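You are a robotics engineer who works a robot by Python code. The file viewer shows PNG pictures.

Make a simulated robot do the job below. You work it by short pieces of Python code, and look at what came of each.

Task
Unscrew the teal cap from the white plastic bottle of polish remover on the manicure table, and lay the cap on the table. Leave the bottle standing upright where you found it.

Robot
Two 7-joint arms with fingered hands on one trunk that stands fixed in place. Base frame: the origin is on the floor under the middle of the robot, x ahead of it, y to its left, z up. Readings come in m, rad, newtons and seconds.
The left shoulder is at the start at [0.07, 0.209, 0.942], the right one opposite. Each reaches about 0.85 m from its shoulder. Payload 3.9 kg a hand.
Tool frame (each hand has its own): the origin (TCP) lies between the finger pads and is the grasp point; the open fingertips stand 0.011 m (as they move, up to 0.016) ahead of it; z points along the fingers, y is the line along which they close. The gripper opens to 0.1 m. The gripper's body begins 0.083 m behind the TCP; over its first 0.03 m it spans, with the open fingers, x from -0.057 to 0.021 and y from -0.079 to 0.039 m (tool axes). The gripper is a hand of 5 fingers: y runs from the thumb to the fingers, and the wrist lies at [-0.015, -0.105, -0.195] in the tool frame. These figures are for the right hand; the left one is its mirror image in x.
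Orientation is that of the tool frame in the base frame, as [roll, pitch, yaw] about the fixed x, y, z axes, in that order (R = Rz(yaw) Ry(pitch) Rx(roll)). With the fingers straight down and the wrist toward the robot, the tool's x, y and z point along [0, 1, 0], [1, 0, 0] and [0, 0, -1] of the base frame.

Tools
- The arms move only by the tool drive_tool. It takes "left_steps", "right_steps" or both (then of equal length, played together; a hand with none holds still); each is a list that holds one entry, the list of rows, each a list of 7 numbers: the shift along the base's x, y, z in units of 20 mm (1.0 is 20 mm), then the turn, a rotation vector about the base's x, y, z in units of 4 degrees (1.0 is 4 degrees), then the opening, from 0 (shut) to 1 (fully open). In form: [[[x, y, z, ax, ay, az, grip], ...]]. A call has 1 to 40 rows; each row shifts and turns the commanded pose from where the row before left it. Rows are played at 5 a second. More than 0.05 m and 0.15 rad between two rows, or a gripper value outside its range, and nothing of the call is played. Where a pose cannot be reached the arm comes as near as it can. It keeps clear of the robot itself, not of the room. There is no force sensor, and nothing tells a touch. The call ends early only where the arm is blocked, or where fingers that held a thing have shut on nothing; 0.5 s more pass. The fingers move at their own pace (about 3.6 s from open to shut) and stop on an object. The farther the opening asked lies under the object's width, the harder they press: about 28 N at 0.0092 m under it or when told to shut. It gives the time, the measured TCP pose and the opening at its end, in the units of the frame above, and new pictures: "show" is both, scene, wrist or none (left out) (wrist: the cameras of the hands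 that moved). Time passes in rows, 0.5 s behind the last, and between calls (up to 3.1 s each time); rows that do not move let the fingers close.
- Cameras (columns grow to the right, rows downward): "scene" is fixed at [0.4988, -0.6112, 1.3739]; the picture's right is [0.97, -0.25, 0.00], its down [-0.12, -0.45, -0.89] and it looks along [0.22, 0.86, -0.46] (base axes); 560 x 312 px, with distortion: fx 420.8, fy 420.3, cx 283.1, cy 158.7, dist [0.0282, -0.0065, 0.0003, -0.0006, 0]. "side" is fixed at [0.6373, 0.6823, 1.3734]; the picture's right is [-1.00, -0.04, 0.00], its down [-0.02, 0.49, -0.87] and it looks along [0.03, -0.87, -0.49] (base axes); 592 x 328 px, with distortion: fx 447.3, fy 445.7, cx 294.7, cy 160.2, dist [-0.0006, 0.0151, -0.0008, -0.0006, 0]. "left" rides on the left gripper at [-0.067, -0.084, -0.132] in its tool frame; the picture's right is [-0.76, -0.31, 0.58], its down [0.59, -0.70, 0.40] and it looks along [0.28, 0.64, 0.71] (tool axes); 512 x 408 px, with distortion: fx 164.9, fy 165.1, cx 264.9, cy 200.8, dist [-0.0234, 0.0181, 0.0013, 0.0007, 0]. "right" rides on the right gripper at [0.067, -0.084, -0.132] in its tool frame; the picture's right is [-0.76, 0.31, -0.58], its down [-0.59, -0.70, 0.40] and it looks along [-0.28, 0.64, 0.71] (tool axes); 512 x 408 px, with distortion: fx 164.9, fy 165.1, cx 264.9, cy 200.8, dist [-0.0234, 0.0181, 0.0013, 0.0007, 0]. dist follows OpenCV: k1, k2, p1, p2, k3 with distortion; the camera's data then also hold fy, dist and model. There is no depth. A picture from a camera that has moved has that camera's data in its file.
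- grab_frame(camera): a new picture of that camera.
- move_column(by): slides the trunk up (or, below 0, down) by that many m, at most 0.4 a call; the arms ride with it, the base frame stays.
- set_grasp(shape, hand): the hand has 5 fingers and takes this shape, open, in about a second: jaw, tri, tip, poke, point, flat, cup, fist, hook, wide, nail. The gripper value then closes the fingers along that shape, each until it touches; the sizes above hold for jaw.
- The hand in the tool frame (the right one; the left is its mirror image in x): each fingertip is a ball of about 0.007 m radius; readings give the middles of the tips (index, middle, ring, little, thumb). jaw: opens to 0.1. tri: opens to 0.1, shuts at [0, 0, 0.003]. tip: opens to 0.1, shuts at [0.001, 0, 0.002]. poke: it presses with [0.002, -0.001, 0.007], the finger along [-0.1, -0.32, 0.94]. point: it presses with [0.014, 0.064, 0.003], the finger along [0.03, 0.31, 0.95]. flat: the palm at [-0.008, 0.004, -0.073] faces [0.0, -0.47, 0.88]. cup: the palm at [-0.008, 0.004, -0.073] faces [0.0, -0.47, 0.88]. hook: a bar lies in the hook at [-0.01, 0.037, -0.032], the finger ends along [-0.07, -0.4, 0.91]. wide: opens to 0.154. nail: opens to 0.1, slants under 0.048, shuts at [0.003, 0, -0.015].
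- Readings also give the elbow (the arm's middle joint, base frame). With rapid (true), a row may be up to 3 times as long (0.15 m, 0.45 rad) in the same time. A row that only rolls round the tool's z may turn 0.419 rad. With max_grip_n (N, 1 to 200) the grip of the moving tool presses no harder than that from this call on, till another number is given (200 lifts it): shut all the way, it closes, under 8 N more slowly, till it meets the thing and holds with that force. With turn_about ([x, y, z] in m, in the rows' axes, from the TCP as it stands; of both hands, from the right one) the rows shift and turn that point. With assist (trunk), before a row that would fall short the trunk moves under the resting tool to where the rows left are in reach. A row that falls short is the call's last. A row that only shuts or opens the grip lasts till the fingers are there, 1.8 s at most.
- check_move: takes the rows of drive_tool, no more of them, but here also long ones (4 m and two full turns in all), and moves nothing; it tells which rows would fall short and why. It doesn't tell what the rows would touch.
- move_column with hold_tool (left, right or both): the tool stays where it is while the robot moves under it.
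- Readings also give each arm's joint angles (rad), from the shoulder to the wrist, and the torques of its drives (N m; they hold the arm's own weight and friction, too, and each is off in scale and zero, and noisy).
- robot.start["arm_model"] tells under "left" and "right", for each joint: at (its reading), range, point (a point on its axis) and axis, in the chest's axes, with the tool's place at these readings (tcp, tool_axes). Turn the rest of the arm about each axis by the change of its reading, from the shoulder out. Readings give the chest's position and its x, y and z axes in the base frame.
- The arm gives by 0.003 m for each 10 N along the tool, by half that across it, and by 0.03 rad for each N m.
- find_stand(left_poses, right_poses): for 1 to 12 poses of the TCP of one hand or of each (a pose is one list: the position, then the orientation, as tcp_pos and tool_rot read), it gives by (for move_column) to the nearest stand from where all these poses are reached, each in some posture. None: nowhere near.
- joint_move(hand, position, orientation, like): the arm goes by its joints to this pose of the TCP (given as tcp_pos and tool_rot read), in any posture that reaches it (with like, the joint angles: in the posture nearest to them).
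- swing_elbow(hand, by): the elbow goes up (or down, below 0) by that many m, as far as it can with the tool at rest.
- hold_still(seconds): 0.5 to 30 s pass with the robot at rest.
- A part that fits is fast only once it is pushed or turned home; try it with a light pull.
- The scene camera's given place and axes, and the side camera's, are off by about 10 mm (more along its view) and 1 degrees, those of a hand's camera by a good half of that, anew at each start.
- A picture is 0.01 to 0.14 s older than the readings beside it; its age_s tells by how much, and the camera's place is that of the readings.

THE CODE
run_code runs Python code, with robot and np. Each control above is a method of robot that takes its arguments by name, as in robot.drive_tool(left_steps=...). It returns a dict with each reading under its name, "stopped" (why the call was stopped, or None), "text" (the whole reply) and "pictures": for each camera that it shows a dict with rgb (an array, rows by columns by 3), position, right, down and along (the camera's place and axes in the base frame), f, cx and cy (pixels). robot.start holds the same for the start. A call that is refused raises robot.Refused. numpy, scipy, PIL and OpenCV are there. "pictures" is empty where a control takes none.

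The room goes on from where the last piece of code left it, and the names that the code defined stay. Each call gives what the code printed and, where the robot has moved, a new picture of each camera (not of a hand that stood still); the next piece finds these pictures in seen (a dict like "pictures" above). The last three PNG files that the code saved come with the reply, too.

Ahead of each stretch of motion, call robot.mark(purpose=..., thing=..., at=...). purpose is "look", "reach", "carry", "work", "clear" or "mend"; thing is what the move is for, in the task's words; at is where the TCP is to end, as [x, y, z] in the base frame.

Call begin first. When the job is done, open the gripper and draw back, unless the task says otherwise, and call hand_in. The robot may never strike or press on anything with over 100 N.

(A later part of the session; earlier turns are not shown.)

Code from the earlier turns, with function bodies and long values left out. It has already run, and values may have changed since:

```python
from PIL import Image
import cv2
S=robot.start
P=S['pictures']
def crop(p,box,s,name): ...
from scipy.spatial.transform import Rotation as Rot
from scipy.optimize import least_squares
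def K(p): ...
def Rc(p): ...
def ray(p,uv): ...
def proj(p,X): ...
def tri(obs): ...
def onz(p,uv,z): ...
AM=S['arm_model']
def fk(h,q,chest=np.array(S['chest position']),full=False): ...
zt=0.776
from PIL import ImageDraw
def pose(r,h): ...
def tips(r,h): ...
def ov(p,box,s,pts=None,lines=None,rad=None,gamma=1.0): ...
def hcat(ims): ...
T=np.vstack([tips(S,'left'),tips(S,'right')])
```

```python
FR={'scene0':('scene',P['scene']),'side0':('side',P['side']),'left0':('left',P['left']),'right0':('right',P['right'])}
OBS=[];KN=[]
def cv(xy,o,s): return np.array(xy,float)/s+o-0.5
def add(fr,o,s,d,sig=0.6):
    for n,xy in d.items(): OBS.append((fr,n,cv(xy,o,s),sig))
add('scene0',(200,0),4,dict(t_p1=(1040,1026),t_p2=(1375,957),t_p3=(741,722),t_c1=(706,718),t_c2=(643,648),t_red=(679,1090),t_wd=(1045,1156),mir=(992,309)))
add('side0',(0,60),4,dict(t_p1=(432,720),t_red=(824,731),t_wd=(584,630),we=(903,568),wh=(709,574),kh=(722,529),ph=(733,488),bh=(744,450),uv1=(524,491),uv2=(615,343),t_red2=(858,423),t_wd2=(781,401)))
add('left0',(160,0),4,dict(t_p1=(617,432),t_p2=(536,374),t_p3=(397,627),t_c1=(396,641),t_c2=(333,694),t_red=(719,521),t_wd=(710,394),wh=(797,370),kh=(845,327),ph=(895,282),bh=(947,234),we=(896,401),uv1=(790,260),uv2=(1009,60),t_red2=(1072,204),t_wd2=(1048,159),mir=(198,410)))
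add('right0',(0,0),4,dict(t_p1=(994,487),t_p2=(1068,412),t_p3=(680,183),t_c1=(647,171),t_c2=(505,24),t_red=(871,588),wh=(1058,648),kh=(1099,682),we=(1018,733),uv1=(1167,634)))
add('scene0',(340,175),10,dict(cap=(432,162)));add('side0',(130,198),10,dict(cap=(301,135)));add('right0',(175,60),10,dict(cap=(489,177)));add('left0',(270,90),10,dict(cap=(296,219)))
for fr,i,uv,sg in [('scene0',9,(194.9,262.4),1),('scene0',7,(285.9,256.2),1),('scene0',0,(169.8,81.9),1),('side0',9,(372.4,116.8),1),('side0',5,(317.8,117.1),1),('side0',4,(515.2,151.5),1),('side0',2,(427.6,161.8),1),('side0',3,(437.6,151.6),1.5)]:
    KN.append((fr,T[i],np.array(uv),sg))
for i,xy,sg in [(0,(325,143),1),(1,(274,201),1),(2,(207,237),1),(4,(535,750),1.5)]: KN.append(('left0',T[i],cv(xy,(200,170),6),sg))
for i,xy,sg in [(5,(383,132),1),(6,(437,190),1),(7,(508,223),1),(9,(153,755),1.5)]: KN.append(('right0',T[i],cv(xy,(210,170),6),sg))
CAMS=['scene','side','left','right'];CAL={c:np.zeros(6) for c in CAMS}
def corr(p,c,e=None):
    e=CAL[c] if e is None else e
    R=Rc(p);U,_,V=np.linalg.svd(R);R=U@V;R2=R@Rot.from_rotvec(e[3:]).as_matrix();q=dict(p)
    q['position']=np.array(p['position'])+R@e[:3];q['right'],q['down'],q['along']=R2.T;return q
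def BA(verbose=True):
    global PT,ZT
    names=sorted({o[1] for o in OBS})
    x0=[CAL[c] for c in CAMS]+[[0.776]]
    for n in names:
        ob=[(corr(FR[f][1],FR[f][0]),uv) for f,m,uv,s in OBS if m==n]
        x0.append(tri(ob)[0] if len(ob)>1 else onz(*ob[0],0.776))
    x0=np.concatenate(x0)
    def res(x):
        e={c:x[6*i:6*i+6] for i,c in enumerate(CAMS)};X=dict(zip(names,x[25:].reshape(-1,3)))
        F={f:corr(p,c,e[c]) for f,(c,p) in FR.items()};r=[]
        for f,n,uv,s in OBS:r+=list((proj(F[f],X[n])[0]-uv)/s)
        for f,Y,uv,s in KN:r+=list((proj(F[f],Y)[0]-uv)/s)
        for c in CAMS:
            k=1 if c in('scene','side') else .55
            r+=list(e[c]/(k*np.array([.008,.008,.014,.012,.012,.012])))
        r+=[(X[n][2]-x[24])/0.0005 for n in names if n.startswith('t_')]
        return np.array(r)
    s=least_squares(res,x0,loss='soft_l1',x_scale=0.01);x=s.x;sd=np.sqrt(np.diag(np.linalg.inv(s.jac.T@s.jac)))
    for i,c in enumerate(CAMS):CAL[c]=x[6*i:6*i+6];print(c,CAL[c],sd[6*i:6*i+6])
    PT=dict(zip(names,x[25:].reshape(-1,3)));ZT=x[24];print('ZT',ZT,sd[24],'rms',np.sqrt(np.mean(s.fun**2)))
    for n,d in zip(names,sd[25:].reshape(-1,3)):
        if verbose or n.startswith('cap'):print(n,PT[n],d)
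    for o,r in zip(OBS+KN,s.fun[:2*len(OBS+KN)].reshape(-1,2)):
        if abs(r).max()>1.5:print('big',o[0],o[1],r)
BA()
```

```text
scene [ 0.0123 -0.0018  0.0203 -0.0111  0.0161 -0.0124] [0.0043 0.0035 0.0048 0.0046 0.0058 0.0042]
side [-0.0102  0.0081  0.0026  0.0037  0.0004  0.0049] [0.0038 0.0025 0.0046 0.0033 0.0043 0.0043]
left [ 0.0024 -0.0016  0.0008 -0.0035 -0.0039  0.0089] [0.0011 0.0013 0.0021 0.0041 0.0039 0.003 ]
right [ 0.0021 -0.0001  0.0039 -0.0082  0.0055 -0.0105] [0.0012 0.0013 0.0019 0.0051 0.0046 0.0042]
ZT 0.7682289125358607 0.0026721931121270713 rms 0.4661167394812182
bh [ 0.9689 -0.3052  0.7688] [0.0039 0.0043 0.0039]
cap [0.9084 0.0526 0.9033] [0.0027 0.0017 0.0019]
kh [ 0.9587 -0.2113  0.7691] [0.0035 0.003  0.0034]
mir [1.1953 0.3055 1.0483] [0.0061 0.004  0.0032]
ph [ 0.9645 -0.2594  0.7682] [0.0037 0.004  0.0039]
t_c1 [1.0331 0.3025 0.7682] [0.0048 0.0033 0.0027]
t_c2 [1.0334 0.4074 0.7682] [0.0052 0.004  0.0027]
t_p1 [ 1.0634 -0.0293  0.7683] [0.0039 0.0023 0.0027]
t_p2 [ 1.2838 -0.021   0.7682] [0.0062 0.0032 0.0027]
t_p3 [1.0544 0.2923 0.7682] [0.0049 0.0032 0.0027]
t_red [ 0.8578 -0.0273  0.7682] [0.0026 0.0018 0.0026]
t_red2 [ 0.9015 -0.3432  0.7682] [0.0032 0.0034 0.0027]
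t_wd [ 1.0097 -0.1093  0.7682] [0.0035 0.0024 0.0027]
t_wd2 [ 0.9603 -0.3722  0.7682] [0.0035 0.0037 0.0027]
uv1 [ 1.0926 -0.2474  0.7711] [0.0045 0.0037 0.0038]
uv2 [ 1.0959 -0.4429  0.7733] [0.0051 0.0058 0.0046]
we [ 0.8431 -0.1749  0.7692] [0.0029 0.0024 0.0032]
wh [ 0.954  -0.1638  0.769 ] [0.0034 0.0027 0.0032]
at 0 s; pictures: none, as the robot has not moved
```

```python
def circ(c,r,R=np.eye(3),n=48):
    a=np.linspace(0,2*np.pi,n);return np.array(c)+np.c_[r*np.cos(a),r*np.sin(a),0*a]@R.T
B0=np.array([*PT['cap'][:2],ZT])
prof=[(0.003,0.0265),(0.09,0.0265),(0.115,0.0145),(0.135,0.0145)]
def bl(B,R=np.eye(3)): return [circ(B+R@[0,0,h],r,R) for h,r in prof]
C={c:corr(P[c],c) for c in CAMS}
hcat([ov(C['scene'],(355,180,400,255),11,lines=bl(B0)),ov(C['side'],(142,200,192,285),11,lines=bl(B0)),ov(C['right'],(190,65,240,135),11,lines=bl(B0))]).save('a.png')
for c,uvs in dict(scene=[(300,225),(344,311)],side=[(267,126.5),(250,240),(237,326)],left=[(320,169.5),(349,148),(480,55)]).items():
    for uv in uvs: print(c,onz(C[c],uv,ZT))
def RL(az):
    a=np.radians(az);z=np.array([np.cos(a),np.sin(a),0]);x=np.array([0,0,-1.]);return np.array([x,np.cross(z,x),z]).T
import warnings;warnings.filterwarnings('ignore')
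def eul(R): return Rot.from_matrix(R).as_euler('xyz')
for back in [0,0.004,0.008,0.012,0.016,0.02,0.03]:
    R=RL(-39);X=B0+[0,0,0.07]-back*np.array([np.cos(-.183),np.sin(-.183),0])
    w=X+R@[0.015,-0.1052,-0.195]
    r=robot.find_stand(left_poses=[[*map(float,X),*map(float,eul(R))]])
    print(back,np.linalg.norm(w[:2]-[0.0694,0.2075]),r['text'])
```

```text
scene [0.7672 0.1522 0.7682]
scene [ 0.7705 -0.1072  0.7682]
side [ 0.7818 -0.5919  0.7682]
side [ 0.7675 -0.0367  0.7682]
side [0.762  0.1824 0.7682]
left [0.7602 0.1062 0.7682]
left [ 0.7639 -0.0048  0.7682]
left [ 0.7671 -0.3455  0.7682]
0 0.6316030497160079 by: None
0.004 0.6276030547616265 by: None
0.008 0.6236030598719738 by: None
0.012 0.6196030650483032 by: None
0.016 0.615603070291901 by: None
0.02 0.6116030756040869 by: None
0.03 0.6016030891936034 by: None
at 0 s; pictures: scene, side, a.png
```

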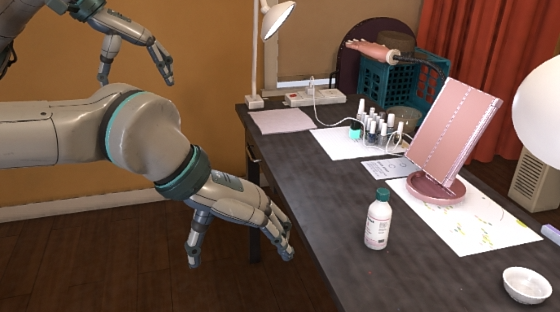

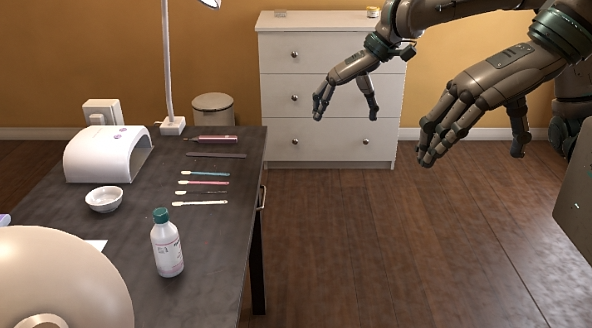

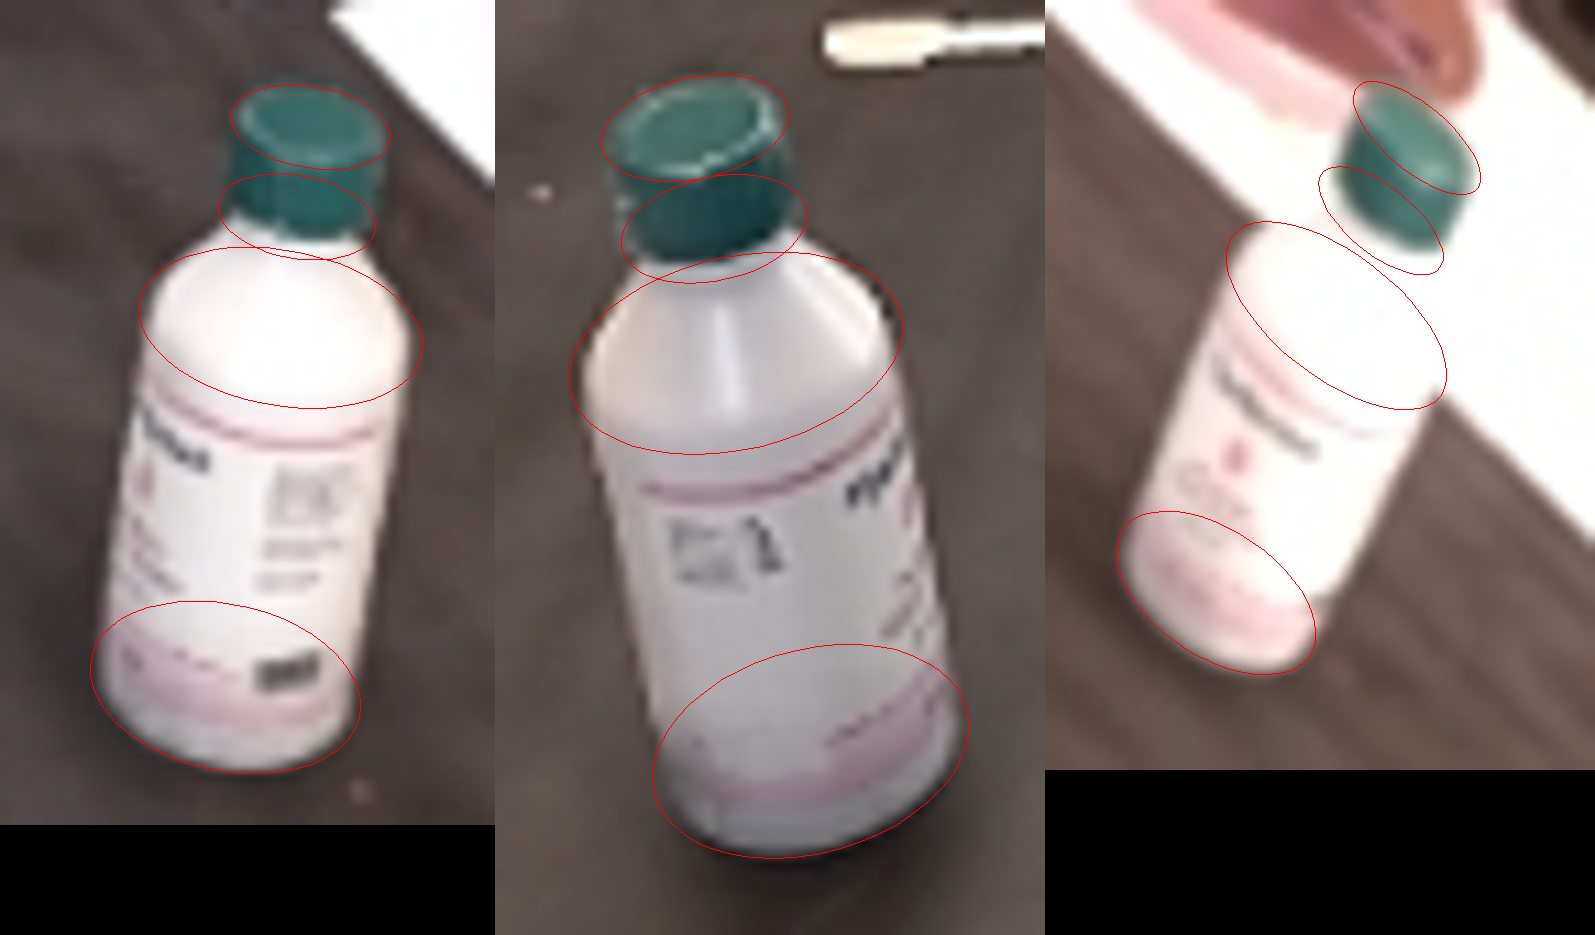

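```python
prof=[(0.002,0.025),(0.09,0.025),(0.118,0.0135),(0.135,0.0135)]
def row(X0,R0,X1,R1,g):
    return [*map(float,(X1-X0)/0.02),*map(float,Rot.from_matrix(R1@R0.T).as_rotvec()/np.radians(4)),float(g)]
XL,RL0=pose(S,'left');XR,RR0=pose(S,'right')
u=np.array([np.cos(-.183),np.sin(-.183),0])
for back in [0,0.004,0.008,0.012,0.016,0.02,0.03,0.04,0.06,0.1]:
    R=RL(-39);X=B0+[0,0,0.07+0.115]-back*u
    w=X+R@[0.015,-0.1052,-0.195]
    Xp=X-0.15*u
    r=robot.check_move(left_steps=[[row(XL,RL0,Xp,R,1),row(Xp,R,X,R,1)]])
    print(back,np.linalg.norm(w[:2]-[0.0694,0.2075]),r['text'])
    print('   ',robot.find_stand(left_poses=[[*map(float,X),*map(float,eul(R))]])['text'])
```

```text
0 0.6316030497160079 left hand would fall short: row 2 (row 2: the arm is stretched; short by 0.005 m and 0.0 rad; no clear posture reaches the last pose from here; with assist the robot looks for a place from which the rows are in reach)
left fingertips at the last pose, as now bent (base frame): [[0.944, 0.095, 0.96], [0.948, 0.094, 0.943], [0.946, 0.097, 0.926], [0.927, 0.107, 0.911], [0.875, 0.005, 0.954]]
    by: None
0.004 0.6276030547616265 every row is in reach
left fingertips at the last pose, as now bent (base frame): [[0.94, 0.096, 0.96], [0.944, 0.095, 0.943], [0.942, 0.098, 0.926], [0.923, 0.108, 0.911], [0.871, 0.006, 0.954]]
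    by: None
0.008 0.6236030598719738 every row is in reach
left fingertips at the last pose, as now bent (base frame): [[0.936, 0.096, 0.96], [0.94, 0.095, 0.943], [0.938, 0.099, 0.926], [0.919, 0.109, 0.911], [0.867, 0.007, 0.954]]
    by: None
0.012 0.6196030650483032 every row is in reach
left fingertips at the last pose, as now bent (base frame): [[0.932, 0.097, 0.96], [0.937, 0.096, 0.943], [0.934, 0.099, 0.926], [0.915, 0.11, 0.911], [0.863, 0.007, 0.954]]
    by: None
0.016 0.615603070291901 every row is in reach
left fingertips at the last pose, as now bent (base frame): [[0.928, 0.098, 0.96], [0.933, 0.097, 0.943], [0.93, 0.1, 0.926], [0.911, 0.11, 0.911], [0.86, 0.008, 0.954]]
    by: None
0.02 0.6116030756040869 every row is in reach
left fingertips at the last pose, as now bent (base frame): [[0.924, 0.099, 0.96], [0.929, 0.098, 0.943], [0.926, 0.101, 0.926], [0.907, 0.111, 0.911], [0.856, 0.009, 0.954]]
    by: None
0.03 0.6016030891936034 every row is in reach
left fingertips at the last pose, as now bent (base frame): [[0.914, 0.1, 0.96], [0.919, 0.099, 0.943], [0.916, 0.103, 0.926], [0.898, 0.113, 0.911], [0.846, 0.011, 0.954]]
    by: None
0.04 0.5916031032425328 every row is in reach
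left fingertips at the last pose, as now bent (base frame): [[0.905, 0.102, 0.96], [0.909, 0.101, 0.943], [0.907, 0.105, 0.926], [0.888, 0.115, 0.911], [0.836, 0.012, 0.954]]
    by: 0.0
0.06 0.571603132815078 every row is in reach
left fingertips at the last pose, as now bent (base frame): [[0.885, 0.106, 0.96], [0.889, 0.105, 0.943], [0.887, 0.108, 0.926], [0.868, 0.118, 0.911], [0.816, 0.016, 0.954]]
    by: 0.0
0.1 0.531603198635641 every row is in reach
left fingertips at the last pose, as now bent (base frame): [[0.846, 0.113, 0.96], [0.85, 0.112, 0.943], [0.848, 0.115, 0.926], [0.829, 0.126, 0.911], [0.777, 0.023, 0.954]]
    by: 0.0
at 0 s; pictures: scene, side
```

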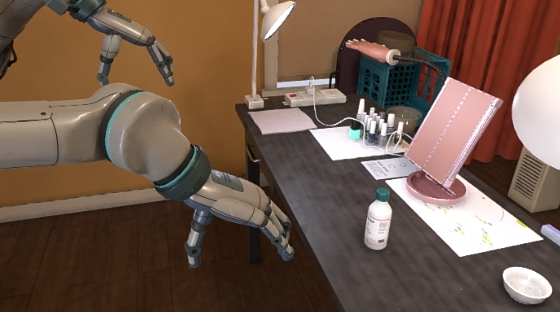

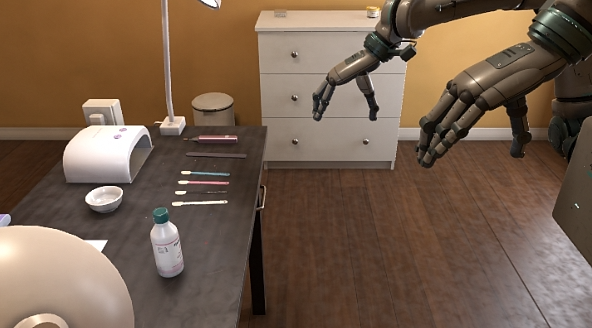

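```python
def RD(yaw): return Rot.from_euler('xyz',[np.pi,0,np.radians(yaw)]).as_matrix()
import re,time
def yawrange(X):
    out=[]
    for sgn in(-1,1):
        rows=[row(XR,RR0,X,RD(90),1)]+[[0,0,0,0,0,sgn*10/4,1]]*30
        t=robot.check_move(right_steps=[rows])['text'].split('\n')[0]
        m=re.search(r'rows? (\d+)',t)
        out.append((90+sgn*10*(int(m.group(1))-2),t[t.find('('):][:70]) if m else 'all')
    return out
t0=time.time()
for X in [(0.5,0,0.95),(0.5,-0.1,0.95),(0.45,-0.05,0.85),(0.55,0,0.85),(0.45,-0.05,0.75),(0.4,0,0.7),(0.6,-0.05,0.95)]:
    print(X,yawrange(np.array(X)),time.time()-t0)
```

```text
(0.5, 0, 0.95) [(10, "(row 10: the arm would meet the robot's body; short by 0.0 m and 0.122"), (250, '(row 18: joint 6 at its end (1 is at the shoulder); short by 0.0 m and')] 1.411048173904419
(0.5, -0.1, 0.95) [(-20, "(row 13: the arm would meet the robot's body; short by 0.0 m and 0.227"), (260, '(row 19: joint 6 at its end (1 is at the shoulder); short by 0.001 m a')] 3.2601494789123535
(0.45, -0.05, 0.85) [(-10, "(row 12: the arm would meet the robot's body; short by 0.0 m and 0.192"), 'all'] 4.745502948760986
(0.55, 0, 0.85) [(0, "(row 11: the arm would meet the robot's body; short by 0.0 m and 0.227"), (250, '(row 18: joint 6 at its end (1 is at the shoulder); short by 0.002 m a')] 6.8984527587890625
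(0.45, -0.05, 0.75) [(0, "(row 11: the arm would meet the robot's body; short by 0.0 m and 0.209"), 'all'] 8.616629600524902
(0.4, 0, 0.7) [(30, "(row 8: the arm would meet the robot's body; short by 0.0 m and 0.157 "), 'all'] 10.825459241867065
(0.6, -0.05, 0.95) [(0, "(row 11: the arm would meet the robot's body; short by 0.0 m and 0.14 "), (200, '(row 13: the arm is stretched; short by 0.001 m and 0.07 rad; another ')] 12.36903691291809
at 0 s; pictures: scene, side
```

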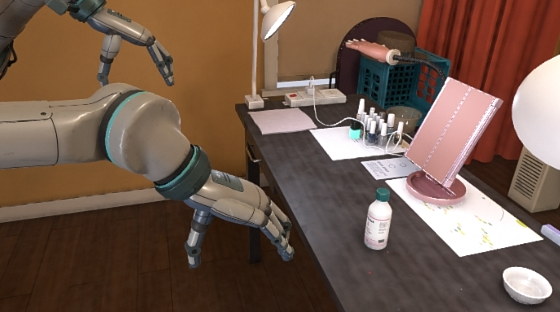

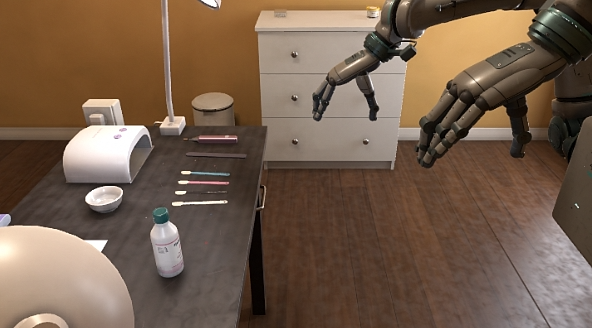

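```python
def ik(h,X,R,q0,chest,w=0.02,qn=None,wn=0):
    lo,hi=np.array(AM[h]['range']).T;q0=np.clip(q0,lo+1e-3,hi-1e-3)
    def res(q):
        x,r=fk(h,q,chest);return np.r_[(x-X)*10,Rot.from_matrix(r@R.T).as_rotvec()*2,w*(q-q0),wn*(q-(q0 if qn is None else qn))]
    s=least_squares(res,q0,bounds=(lo,hi));return s.x,np.linalg.norm(s.fun[:6])
def ease(n): 
    t=np.arange(1,n+1)/n;return 0.5-0.5*np.cos(np.pi*t)
def interp(X0,R0,X1,R1,ss):
    rv=Rot.from_matrix(R1@R0.T).as_rotvec()
    return [(X0+(X1-X0)*s,Rot.from_rotvec(rv*s).as_matrix()@R0) for s in ss]
ch=np.array(S['chest position'])-[0,0,0.10]
RG=RL(-39);XG=B0+[0,0,0.072]-RG@[0,0.005,0.006]
XP=XG-0.09*np.array([np.cos(np.radians(-30)),np.sin(np.radians(-30)),0])+[0,0,0.006]
q=np.array(S['left_joint angles'])
path=interp(XL-[0,0,.1],RL0,XP,RG,np.linspace(.1,1,10))+interp(XP,RG,XG,RG,np.linspace(.2,1,5))+interp(XG,RG,np.array([.5,-.03,.76]),RL(-70),np.linspace(.1,1,10))
for X,R in path:
    q,e=ik('left',X,R,q,ch);print(X,q.round(2),round(e,4),fk('left',q,ch,True)[2][3].round(3))
```

```text
[0.4927 0.191  0.9948] [ 2.72  0.94  1.18  1.73  1.29  1.78 -2.78] 0.0001 [0.158 0.424 1.014]
[0.5293 0.1806 0.9783] [ 2.62  0.98  1.22  1.76  1.28  1.59 -2.55] 0.0001 [0.171 0.431 0.996]
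[0.566  0.1702 0.9618] [ 2.51  1.01  1.24  1.79  1.24  1.4  -2.31] 0.0001 [0.182 0.436 0.98 ]
[0.6027 0.1598 0.9453] [ 2.4   1.02  1.25  1.81  1.17  1.21 -2.05] 0.0001 [0.195 0.438 0.966]
[0.6393 0.1494 0.9288] [ 2.28  1.01  1.27  1.8   1.05  1.03 -1.77] 0.0002 [0.21  0.436 0.952]
[0.676  0.139  0.9123] [ 2.15  0.97  1.29  1.77  0.86  0.89 -1.44] 0.0002 [0.229 0.43  0.938]
[0.7126 0.1287 0.8958] [ 1.99  0.91  1.35  1.71  0.6   0.81 -1.1 ] 0.0003 [0.253 0.418 0.918]
[0.7493 0.1183 0.8792] [ 1.82  0.83  1.44  1.62  0.31  0.78 -0.77] 0.0003 [0.28  0.4   0.892]
[0.786  0.1079 0.8627] [ 1.65  0.71  1.53  1.47  0.02  0.78 -0.48] 0.0003 [0.306 0.373 0.861]
[0.8226 0.0975 0.8462] [ 1.52  0.56  1.62  1.26 -0.24  0.78 -0.21] 0.0003 [0.329 0.335 0.831]
[0.8382 0.0885 0.845 ] [ 1.52  0.48  1.62  1.16 -0.24  0.74 -0.2 ] 0.0001 [0.338 0.315 0.83 ]
[0.8538 0.0795 0.8438] [ 1.52  0.4   1.63  1.03 -0.23  0.69 -0.19] 0.0001 [0.346 0.294 0.829]
[0.8694 0.0705 0.8426] [ 1.51  0.32  1.64  0.89 -0.23  0.62 -0.17] 0.0001 [0.352 0.269 0.829]
[0.885  0.0615 0.8414] [ 1.51  0.21  1.65  0.71 -0.22  0.54 -0.14] 0.0002 [0.357 0.238 0.829]
[0.9006 0.0525 0.8402] [ 1.52  0.04  1.67  0.41 -0.23  0.39 -0.08] 0.0006 [0.358 0.189 0.831]
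[0.8605 0.0442 0.8322] [ 1.5   0.31  1.63  0.92 -0.26  0.61 -0.13] 0.0003 [0.352 0.266 0.823]
[0.8205 0.036  0.8242] [ 1.48  0.45  1.62  1.2  -0.29  0.7  -0.14] 0.0001 [0.341 0.307 0.819]
[0.7804 0.0277 0.8162] [ 1.46  0.56  1.61  1.41 -0.33  0.76 -0.14] 0.0001 [0.327 0.336 0.815]
[0.7403 0.0195 0.8081] [ 1.44  0.66  1.61  1.59 -0.37  0.8  -0.14] 0.0001 [0.314 0.36  0.811]
[0.7003 0.0112 0.8001] [ 1.41  0.74  1.6   1.75 -0.41  0.83 -0.14] 0.0 [0.3   0.38  0.807]
[0.6602 0.003  0.7921] [ 1.39  0.81  1.6   1.9  -0.45  0.85 -0.13] 0.0 [0.286 0.396 0.803]
[ 0.6202 -0.0053  0.7841] [ 1.36  0.87  1.59  2.03 -0.5   0.87 -0.12] 0.0 [0.272 0.41  0.799]
[ 0.5801 -0.0135  0.776 ] [ 1.33  0.93  1.57  2.15 -0.55  0.89 -0.12] 0.0 [0.259 0.421 0.795]
[ 0.5401 -0.0218  0.768 ] [ 1.29  0.98  1.56  2.26 -0.61  0.9  -0.11] 0.0 [0.247 0.43  0.791]
[ 0.5  -0.03  0.76] [ 1.25  1.02  1.54  2.36 -0.67  0.91 -0.11] 0.0 [0.236 0.438 0.787]
at 0 s; pictures: none, as the robot has not moved
```

```python
def show(r,hs=('left','right')):
    print('t',r['t'],'stopped',r['stopped'],'chest',r['chest position'])
    for h in hs:
        for k in('tcp_pos','tool_rot','finger_gap','fingertips','joint angles','joint torques'):print(' ',h,k,r[h+'_'+k])
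def rows_of(X0,R0,path,g):
    out=[];gs=np.broadcast_to(g,len(path))
    for (X,R),gg in zip(path,gs): out.append(row(X0,R0,X,R,gg));X0,R0=X,R
    return out
robot.mark(purpose='reach',thing='white plastic bottle of polish remover',at=[float(v) for v in XG])
r=robot.move_column(by=-0.10);show(r)
CMD={h:pose(r,h) for h in('left','right')}
def drive(left=None,right=None,gl=None,gr=None,check=False,**kw):
    a={}
    if left is not None:a['left_steps']=[rows_of(*CMD['left'],left,gl)]
    if right is not None:a['right_steps']=[rows_of(*CMD['right'],right,gr)]
    if check: return robot.check_move(**a)['text']
    r=robot.drive_tool(**a,**kw)
    for h,p in(('left',left),('right',right)):
        if p is not None: CMD[h]=p[-1] if r['stopped'] is None else pose(r,h)
    return r
path=interp(*CMD['left'],XP,RG,ease(18))
t=drive(left=path,gl=1,check=True);print(t)
if t.startswith('every'):
    r=drive(left=path,gl=1);print(r['text'])
```

```text
t 1.8 stopped None chest [0.0004, -0.0004, 0.8421]
  left tcp_pos [0.4565, 0.2018, 1.0126]
  left tool_rot [-3.141, -0.002, 1.627]
  left finger_gap 0.0998
  left fingertips [[-0.0058, 0.0553, -0.0004], [0.0105, 0.0568, 0.0043], [0.0278, 0.0581, 0.0006], [0.0429, 0.0534, -0.0212], [0.0006, -0.0583, 0.0033]]
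  left joint angles [2.826, 0.88, 1.14, 1.688, 1.281, 1.965, -3.012]
  left joint torques [7.44, -3.54, 5.81, -4.75, -0.58, -0.97, 0.06]
  right tcp_pos [0.5772, -0.1656, 0.8941]
  right tool_rot [3.14, 0.001, 1.626]
  right finger_gap 0.0999
  right fingertips [[0.006, 0.055, 0.0006], [-0.0112, 0.0565, 0.0043], [-0.0285, 0.0577, -0.0003], [-0.0428, 0.053, -0.0211], [0.0001, -0.0583, 0.0026]]
  right joint angles [2.962, 0.267, 0.29, 1.627, -0.265, -0.929, 0.581]
  right joint torques [7.87, -0.82, 3.48, -10.51, -0.23, 0.82, -0.04]
every row is in reach
left fingertips at the last pose, as now bent (base frame): [[0.858, 0.14, 0.852], [0.862, 0.139, 0.835], [0.86, 0.142, 0.818], [0.841, 0.152, 0.803], [0.789, 0.05, 0.846]]
t: 5.7
left_tcp_pos: [0.8234, 0.097, 0.8449]
left_tool_rot: [1.362, 1.567, 0.676]
left_finger_gap: 0.0998
left_shape: jaw
left_fingertips: [[-0.0058, 0.0553, -0.0004], [0.0105, 0.0568, 0.0043], [0.0278, 0.0581, 0.0006], [0.0429, 0.0534, -0.0212], [0.0006, -0.0583, 0.0033]]
left_joint angles: [1.55, 0.553, 1.576, 1.262, -0.236, 0.78, -0.183]
left_joint torques: [17.65, -0.22, 8.92, 0.13, -0.69, -0.15, -0.09]
left_elbow: [0.3293, 0.3383, 0.8335]
right_tcp_pos: [0.5782, -0.1644, 0.8941]
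right_tool_rot: [-3.141, 0.001, 1.626]
right_finger_gap: 0.0999
right_shape: jaw
right_fingertips: [[0.006, 0.055, 0.0006], [-0.0112, 0.0565, 0.0043], [-0.0285, 0.0577, -0.0003], [-0.0428, 0.053, -0.0211], [0.0001, -0.0583, 0.0026]]
right_joint angles: [2.962, 0.267, 0.29, 1.623, -0.264, -0.935, 0.583]
right_joint torques: [8.33, -0.46, 3.73, -10.6, -0.15, 0.77, -0.06]
right_elbow: [0.1488, -0.2777, 1.1099]
left joints allow a turn about the tool's z of: [1.571, -1.92]
trunk travel left (down, up): [-0.484, 0.356]
chest position: [-0.0, 0.0, 0.8393]
chest axes: [[1.0, 0.0, 0.0], [0.0, 1.0, 0.0], [0.0, 0.0, 1.0]]
at 6 s; pictures: scene, right, left, side
```

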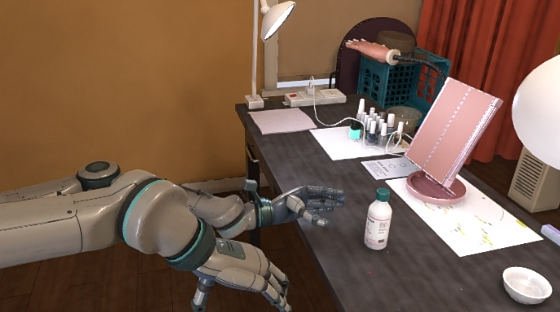

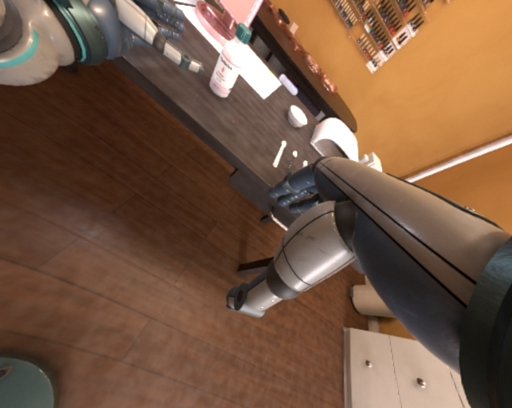

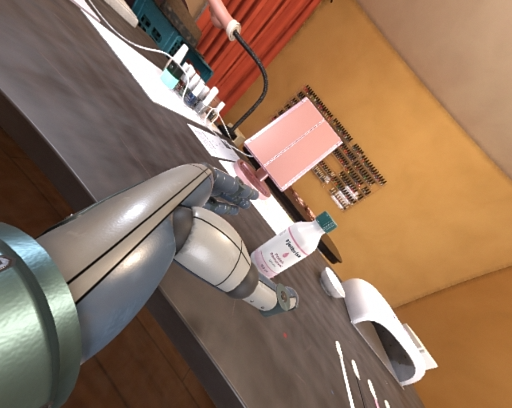

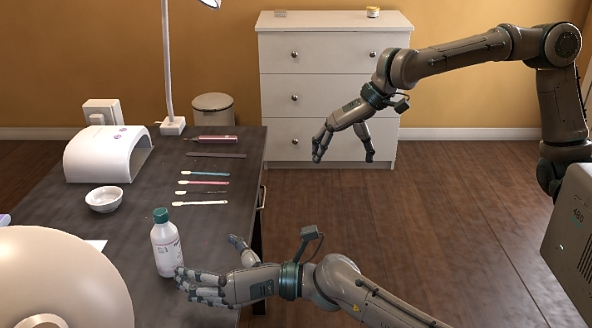

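```python
P1=dict(seen);r1=r;T1=np.vstack([tips(r,'left'),tips(r,'right')])
C={c:corr(P1[c],c) for c in CAMS}
pts=np.array(list(PT.values()))
ov(C['left'],(230,180,430,408),6,pts,lines=bl(B0)).save('a.png')
ov(C['right'],(150,0,330,180),7,np.vstack([pts,T1[:5]]),lines=bl(B0)).save('b.png')
hcat([ov(C['scene'],(290,175,400,255),8,T1,rad=.007,gamma=.7),ov(C['side'],(160,220,260,315),8,T1,rad=.007,gamma=.7)]).save('c.png')
```

```text
at 6 s; pictures: a.png, b.png, c.png
```

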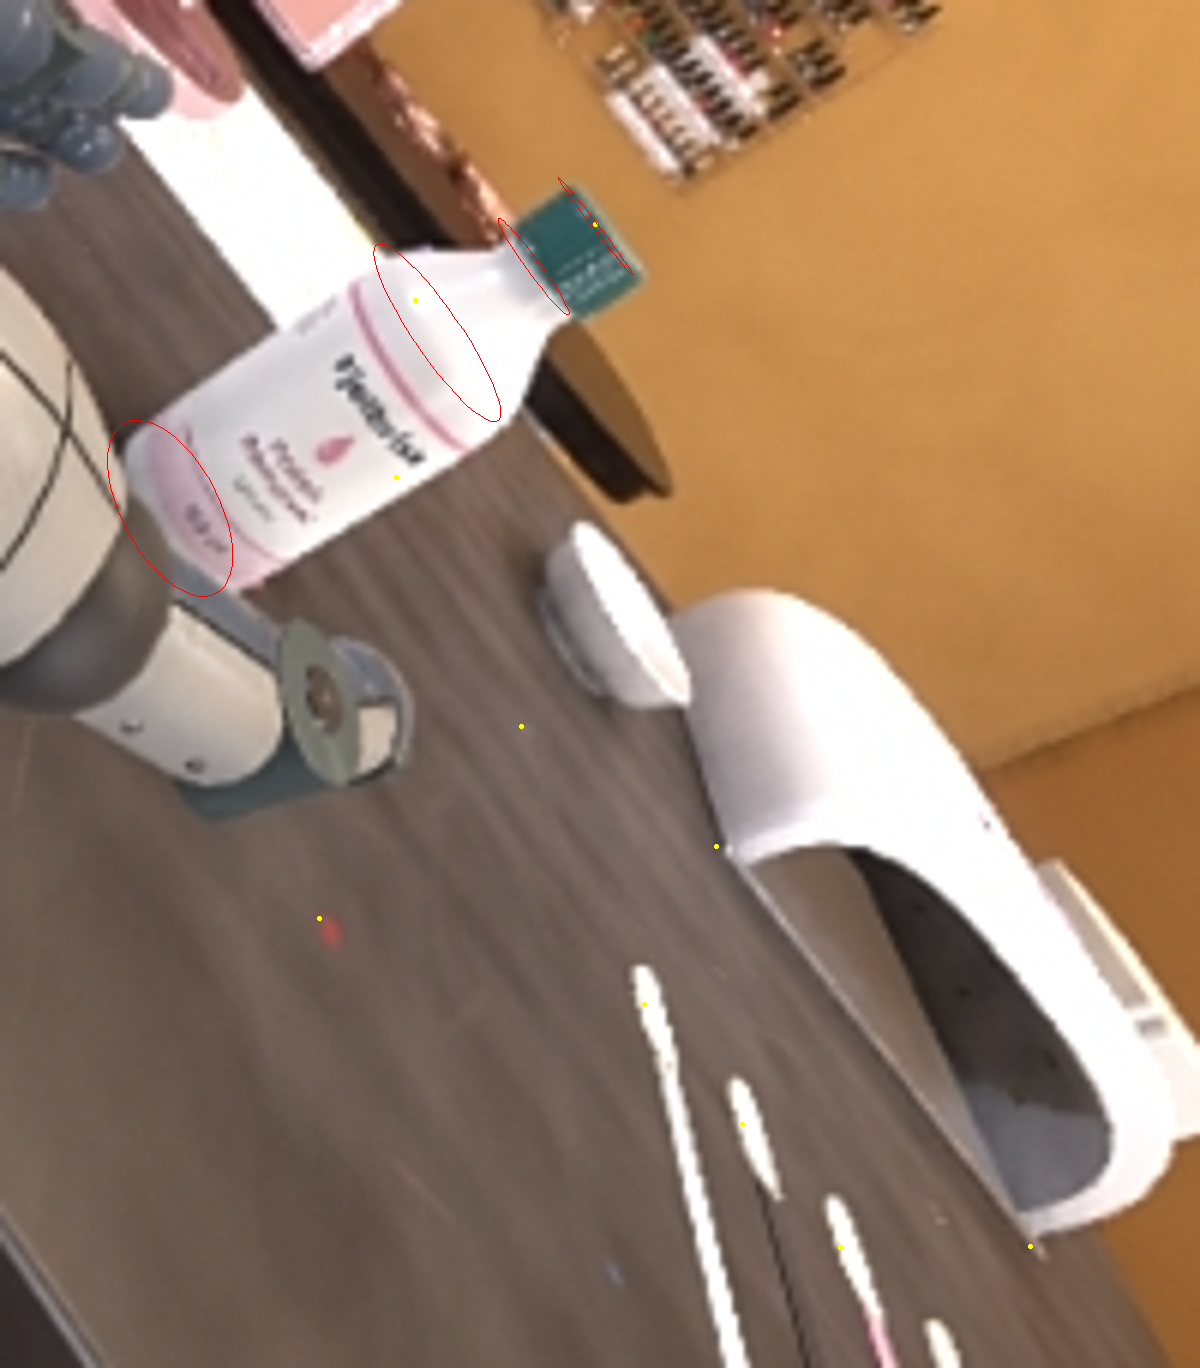

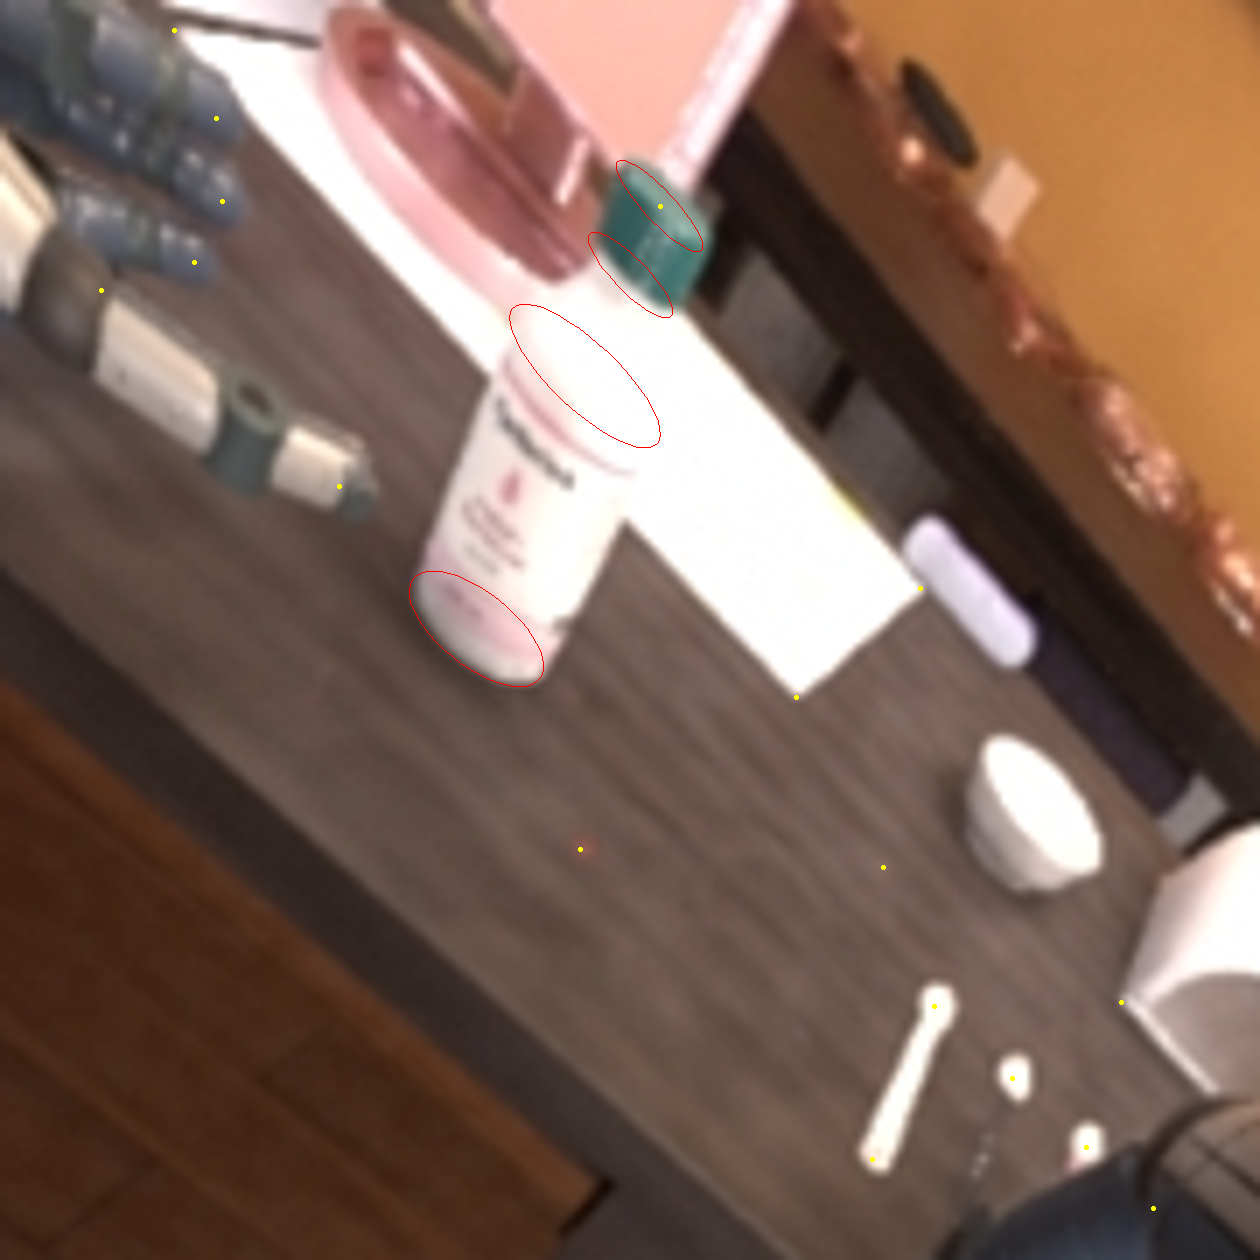

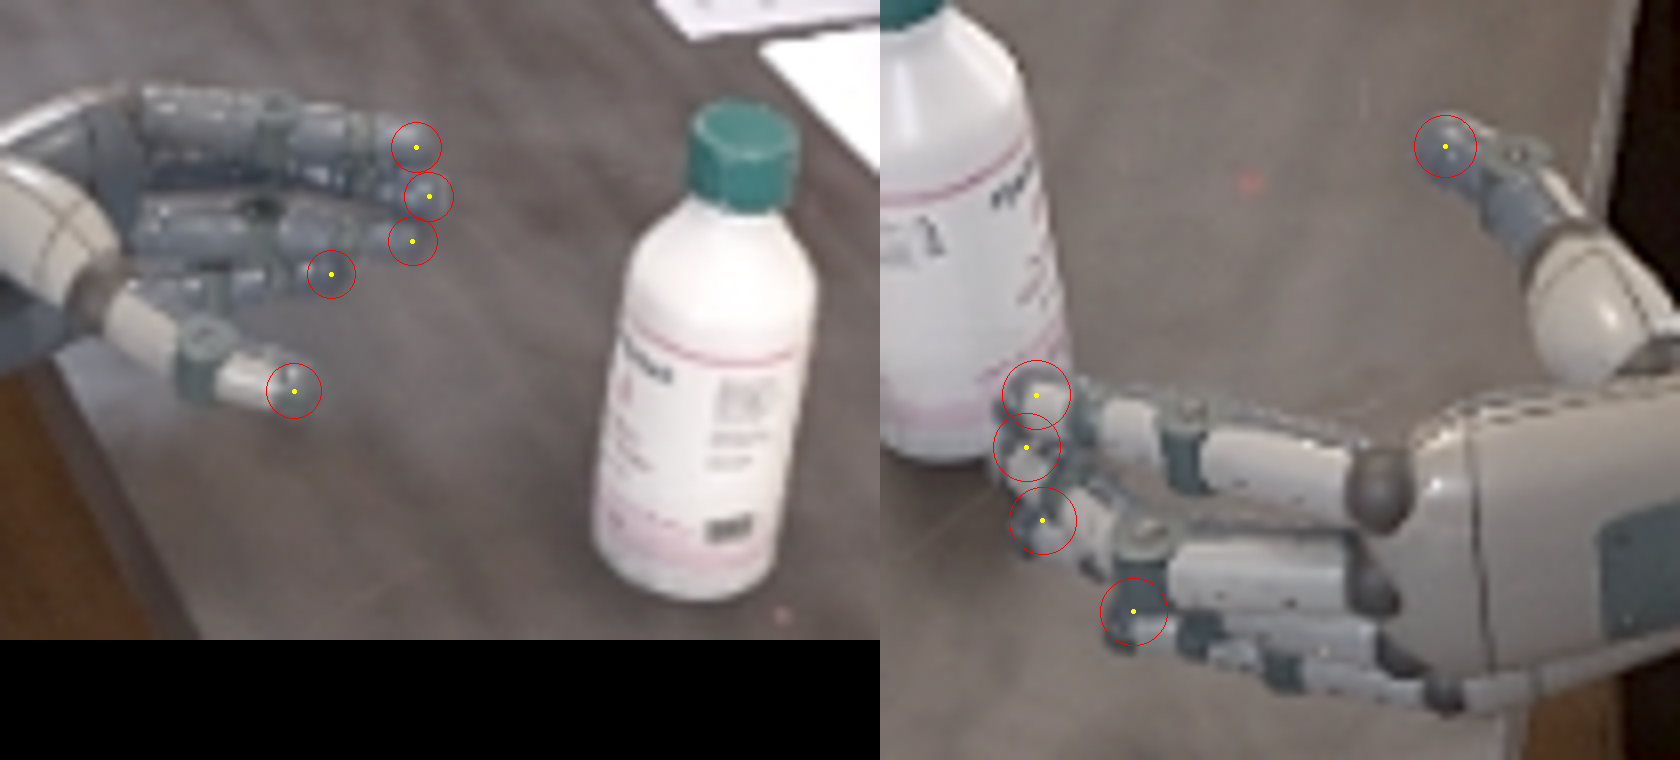

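```python
for c in CAMS: FR[c+'1']=(c,P1[c])
add('left1',(230,180),6,dict(cap=(607,229),t_red=(330,931),uv1=(730,855),uv2=(1043,1254),wh=(655,1015),kh=(754,1134),ph=(855,1255)),0.9)
add('right1',(150,0),7,dict(cap=(669,200),t_red=(584,848),t_p1=(801,697),t_p2=(924,586),t_p3=(172,28),wh=(938,1005),kh=(1016,1075),ph=(1088,1143),we=(878,1153),uv1=(1124,1000)),0.7)
KN+= [('scene1',T1[0],cv((413,146),(290,175),8),.7),('scene1',T1[2],cv((409,244),(290,175),8),.7),('scene1',T1[4],cv((294,384),(290,175),8),.7),
('side1',T1[4],cv((1446-880,145),(160,220),8),.7),('side1',T1[0],cv((1032-880,404),(160,220),8),.7),('side1',T1[2],cv((1038-880,528),(160,220),8),.7),
('right1',T1[0],cv((217,115),(150,0),7),1),('right1',T1[1],cv((222,203),(150,0),7),1),('right1',T1[2],cv((197,262),(150,0),7),1),('right1',T1[4],cv((345,474),(150,0),7),1.2)]
BA(False)
B0=np.array([*PT['cap'][:2],ZT])
sh=np.array(r['chest position'])+[0.07,0.2087,0]
for az in(-36,-39,-42):
  for off in ([0,0,.005],[0,.003,.005],[0,.005,.005],[0,.003,.007]):
    R=RL(az);X=B0+[0,0,0.072]-R@off
    print(az,off,X,np.linalg.norm(X+R@[0.015,-0.1052,-0.195]-sh).round(4),drive(left=interp(*CMD['left'],X,R,ease(10)),gl=1,check=True).split('\n')[0][:120])
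```

```text
scene [ 0.012  -0.0016  0.0206 -0.0111  0.0165 -0.0136] [0.0034 0.0028 0.0033 0.0031 0.004  0.0034]
side [-0.0092  0.0081  0.0048  0.0045 -0.0002  0.007 ] [0.0028 0.0021 0.0019 0.0028 0.0035 0.0024]
left [ 0.002  -0.0013  0.002  -0.0009 -0.0031  0.0093] [0.0008 0.0009 0.0013 0.0016 0.0023 0.0024]
right [ 0.0017  0.0003  0.0046 -0.0071  0.0066 -0.0101] [0.001  0.0011 0.0015 0.0035 0.0031 0.0024]
ZT 0.7697109565924766 0.0010484832406562222 rms 0.4897179195497954
cap [0.9076 0.0515 0.9046] [0.001  0.0008 0.0008]
-36 [0, 0, 0.005] [0.9035 0.0544 0.8417] 0.6266 every row is in reach
-36 [0, 0.003, 0.005] [0.9018 0.052  0.8417] 0.6254 every row is in reach
-36 [0, 0.005, 0.005] [0.9006 0.0504 0.8417] 0.6246 every row is in reach
-36 [0, 0.003, 0.007] [0.9001 0.0532 0.8417] 0.6235 every row is in reach
-39 [0, 0, 0.005] [0.9037 0.0546 0.8417] 0.6264 every row is in reach
-39 [0, 0.003, 0.005] [0.9018 0.0523 0.8417] 0.6249 every row is in reach
-39 [0, 0.005, 0.005] [0.9005 0.0508 0.8417] 0.624 every row is in reach
-39 [0, 0.003, 0.007] [0.9002 0.0536 0.8417] 0.6232 every row is in reach
-42 [0, 0, 0.005] [0.9039 0.0548 0.8417] 0.627 every row is in reach
-42 [0, 0.003, 0.005] [0.9019 0.0526 0.8417] 0.6253 every row is in reach
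-42 [0, 0.005, 0.005] [0.9005 0.0511 0.8417] 0.6243 every row is in reach
-42 [0, 0.003, 0.007] [0.9004 0.054  0.8417] 0.6237 every row is in reach
at 6 s; pictures: scene, side
```

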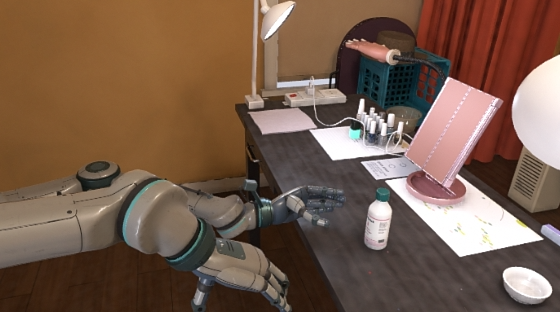

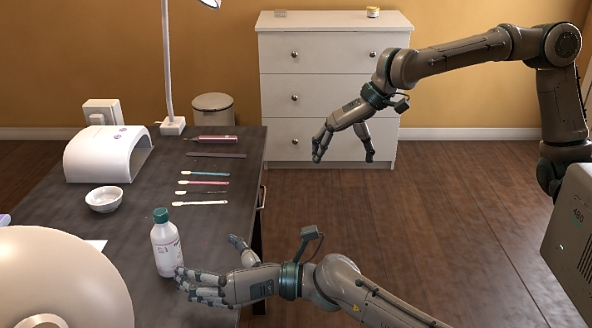

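```python
RG=RL(-38);XG=B0+[0,0,0.071]-RG@[0,0.003,0.004]
robot.mark(purpose='reach',thing='white plastic bottle of polish remover',at=[float(v) for v in XG])
path=interp(*CMD['left'],XG,RG,ease(11))
g=[1]*5+list(np.linspace(.95,.68,6))
t=drive(left=path,gl=g,check=True);print(t)
if t.startswith('every'):
    r=drive(left=path,gl=g);show(r,['left'])
    X,R=pose(r,'left');print('err',X-XG,'bottle in tool',R.T@(B0-X))
```

```text
every row is in reach
left fingertips at the last pose, as now bent (base frame): [[0.937, 0.094, 0.846], [0.941, 0.093, 0.829], [0.939, 0.097, 0.812], [0.92, 0.106, 0.797], [0.87, 0.003, 0.84]]
t 8.4 stopped None chest [-0.0, 0.0, 0.8393]
  left tcp_pos [0.9031, 0.0508, 0.8405]
  left tool_rot [1.52, 1.567, 0.857]
  left finger_gap 0.0691
  left fingertips [[-0.0061, 0.0384, 0.0038], [0.0113, 0.0434, 0.0036], [0.0265, 0.0413, 0.0004], [0.0434, 0.0423, -0.0155], [0.0001, -0.042, 0.0023]]
  left joint angles [1.539, -0.021, 1.614, 0.321, -0.204, 0.375, -0.038]
  left joint torques [19.44, 0.27, 3.09, 0.74, -0.38, 0.07, -0.07]
err [ 0.0005 -0.0008 -0.0002] bottle in tool [0.0708 0.003  0.0031]
at 8 s; pictures: scene, left, side
```

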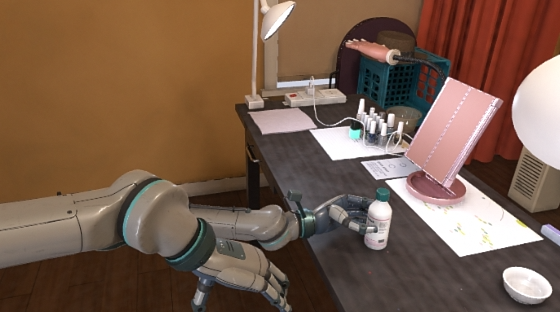

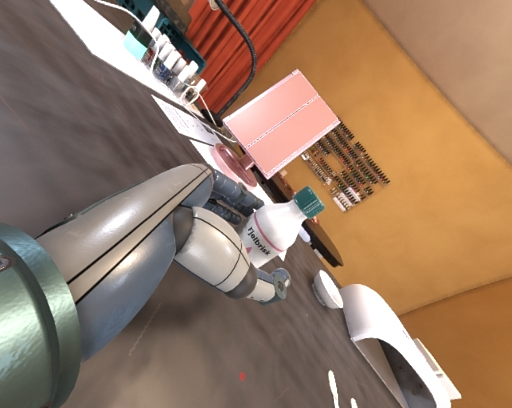

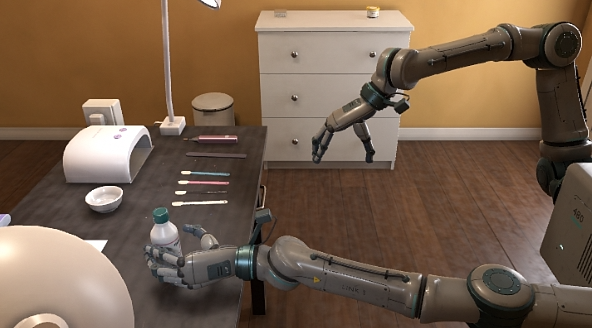

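```python
def look(r,B,R=np.eye(3),name='a.png',cams=('left','scene','side'),extra=None,half=None,pics=None,gamma=.8):
    pics=pics or seen
    Tt=np.vstack([tips(r,'left'),tips(r,'right')]);ims=[]
    for c in cams:
        p=corr(pics[c],c);ctr=B+R@[0,0,0.085];uv=proj(p,ctr)[0].astype(int)
        hw=int((half or 0.085)*p['f']/np.linalg.norm(ctr-p['position']));s=max(1,round(620/(2*hw)))
        box=tuple(int(v) for v in(uv[0]-hw,uv[1]-hw,uv[0]+hw,uv[1]+hw))
        ok=(Tt-p['position'])@p['along']>0.02
        ims.append(ov(p,box,s,Tt[ok],lines=bl(B,R)+(extra or []),gamma=gamma))
    hcat(ims).save(name)
look(r,B0)
```

```text
at 8 s; pictures: a.png
```

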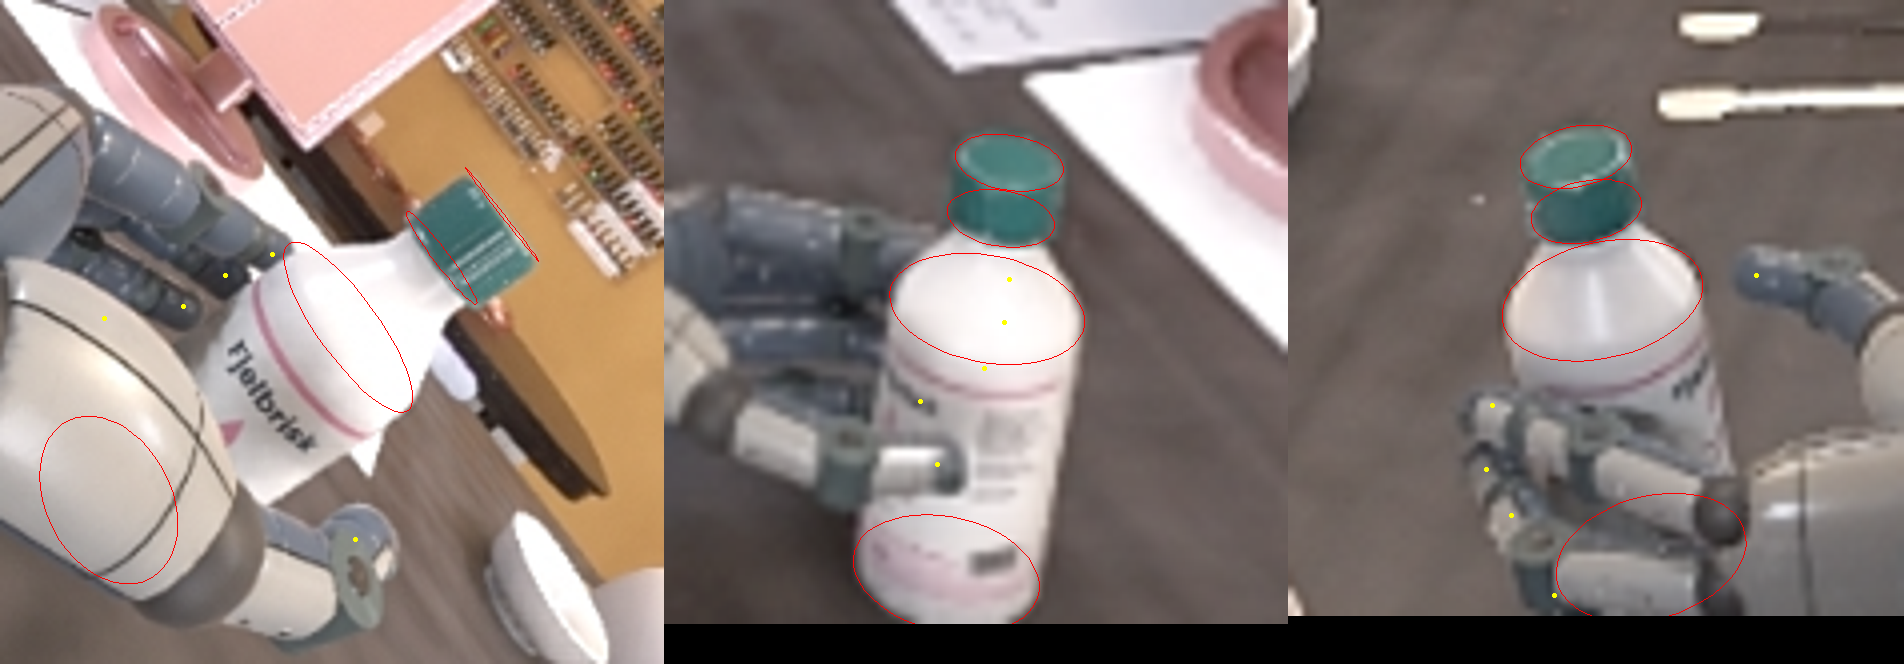

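```python
P2=dict(seen);r2=r
r=drive(left=[CMD['left']]*2,gl=0);show(r,['left'])
```

```text
t 11.0 stopped None chest [-0.0, 0.0, 0.8393]
  left tcp_pos [0.903, 0.0512, 0.8409]
  left tool_rot [1.217, 1.565, 0.555]
  left finger_gap 0.0324
  left fingertips [[-0.0053, 0.0213, 0.0031], [0.0123, 0.0204, 0.0051], [0.0273, 0.0201, 0.0], [0.0429, 0.0454, -0.0174], [-0.0022, -0.0323, 0.0034]]
  left joint angles [1.539, -0.021, 1.613, 0.323, -0.209, 0.377, -0.035]
  left joint torques [19.02, -0.77, 2.91, 1.04, -0.39, -0.17, 0.02]
at 11 s; pictures: scene, left, side
```

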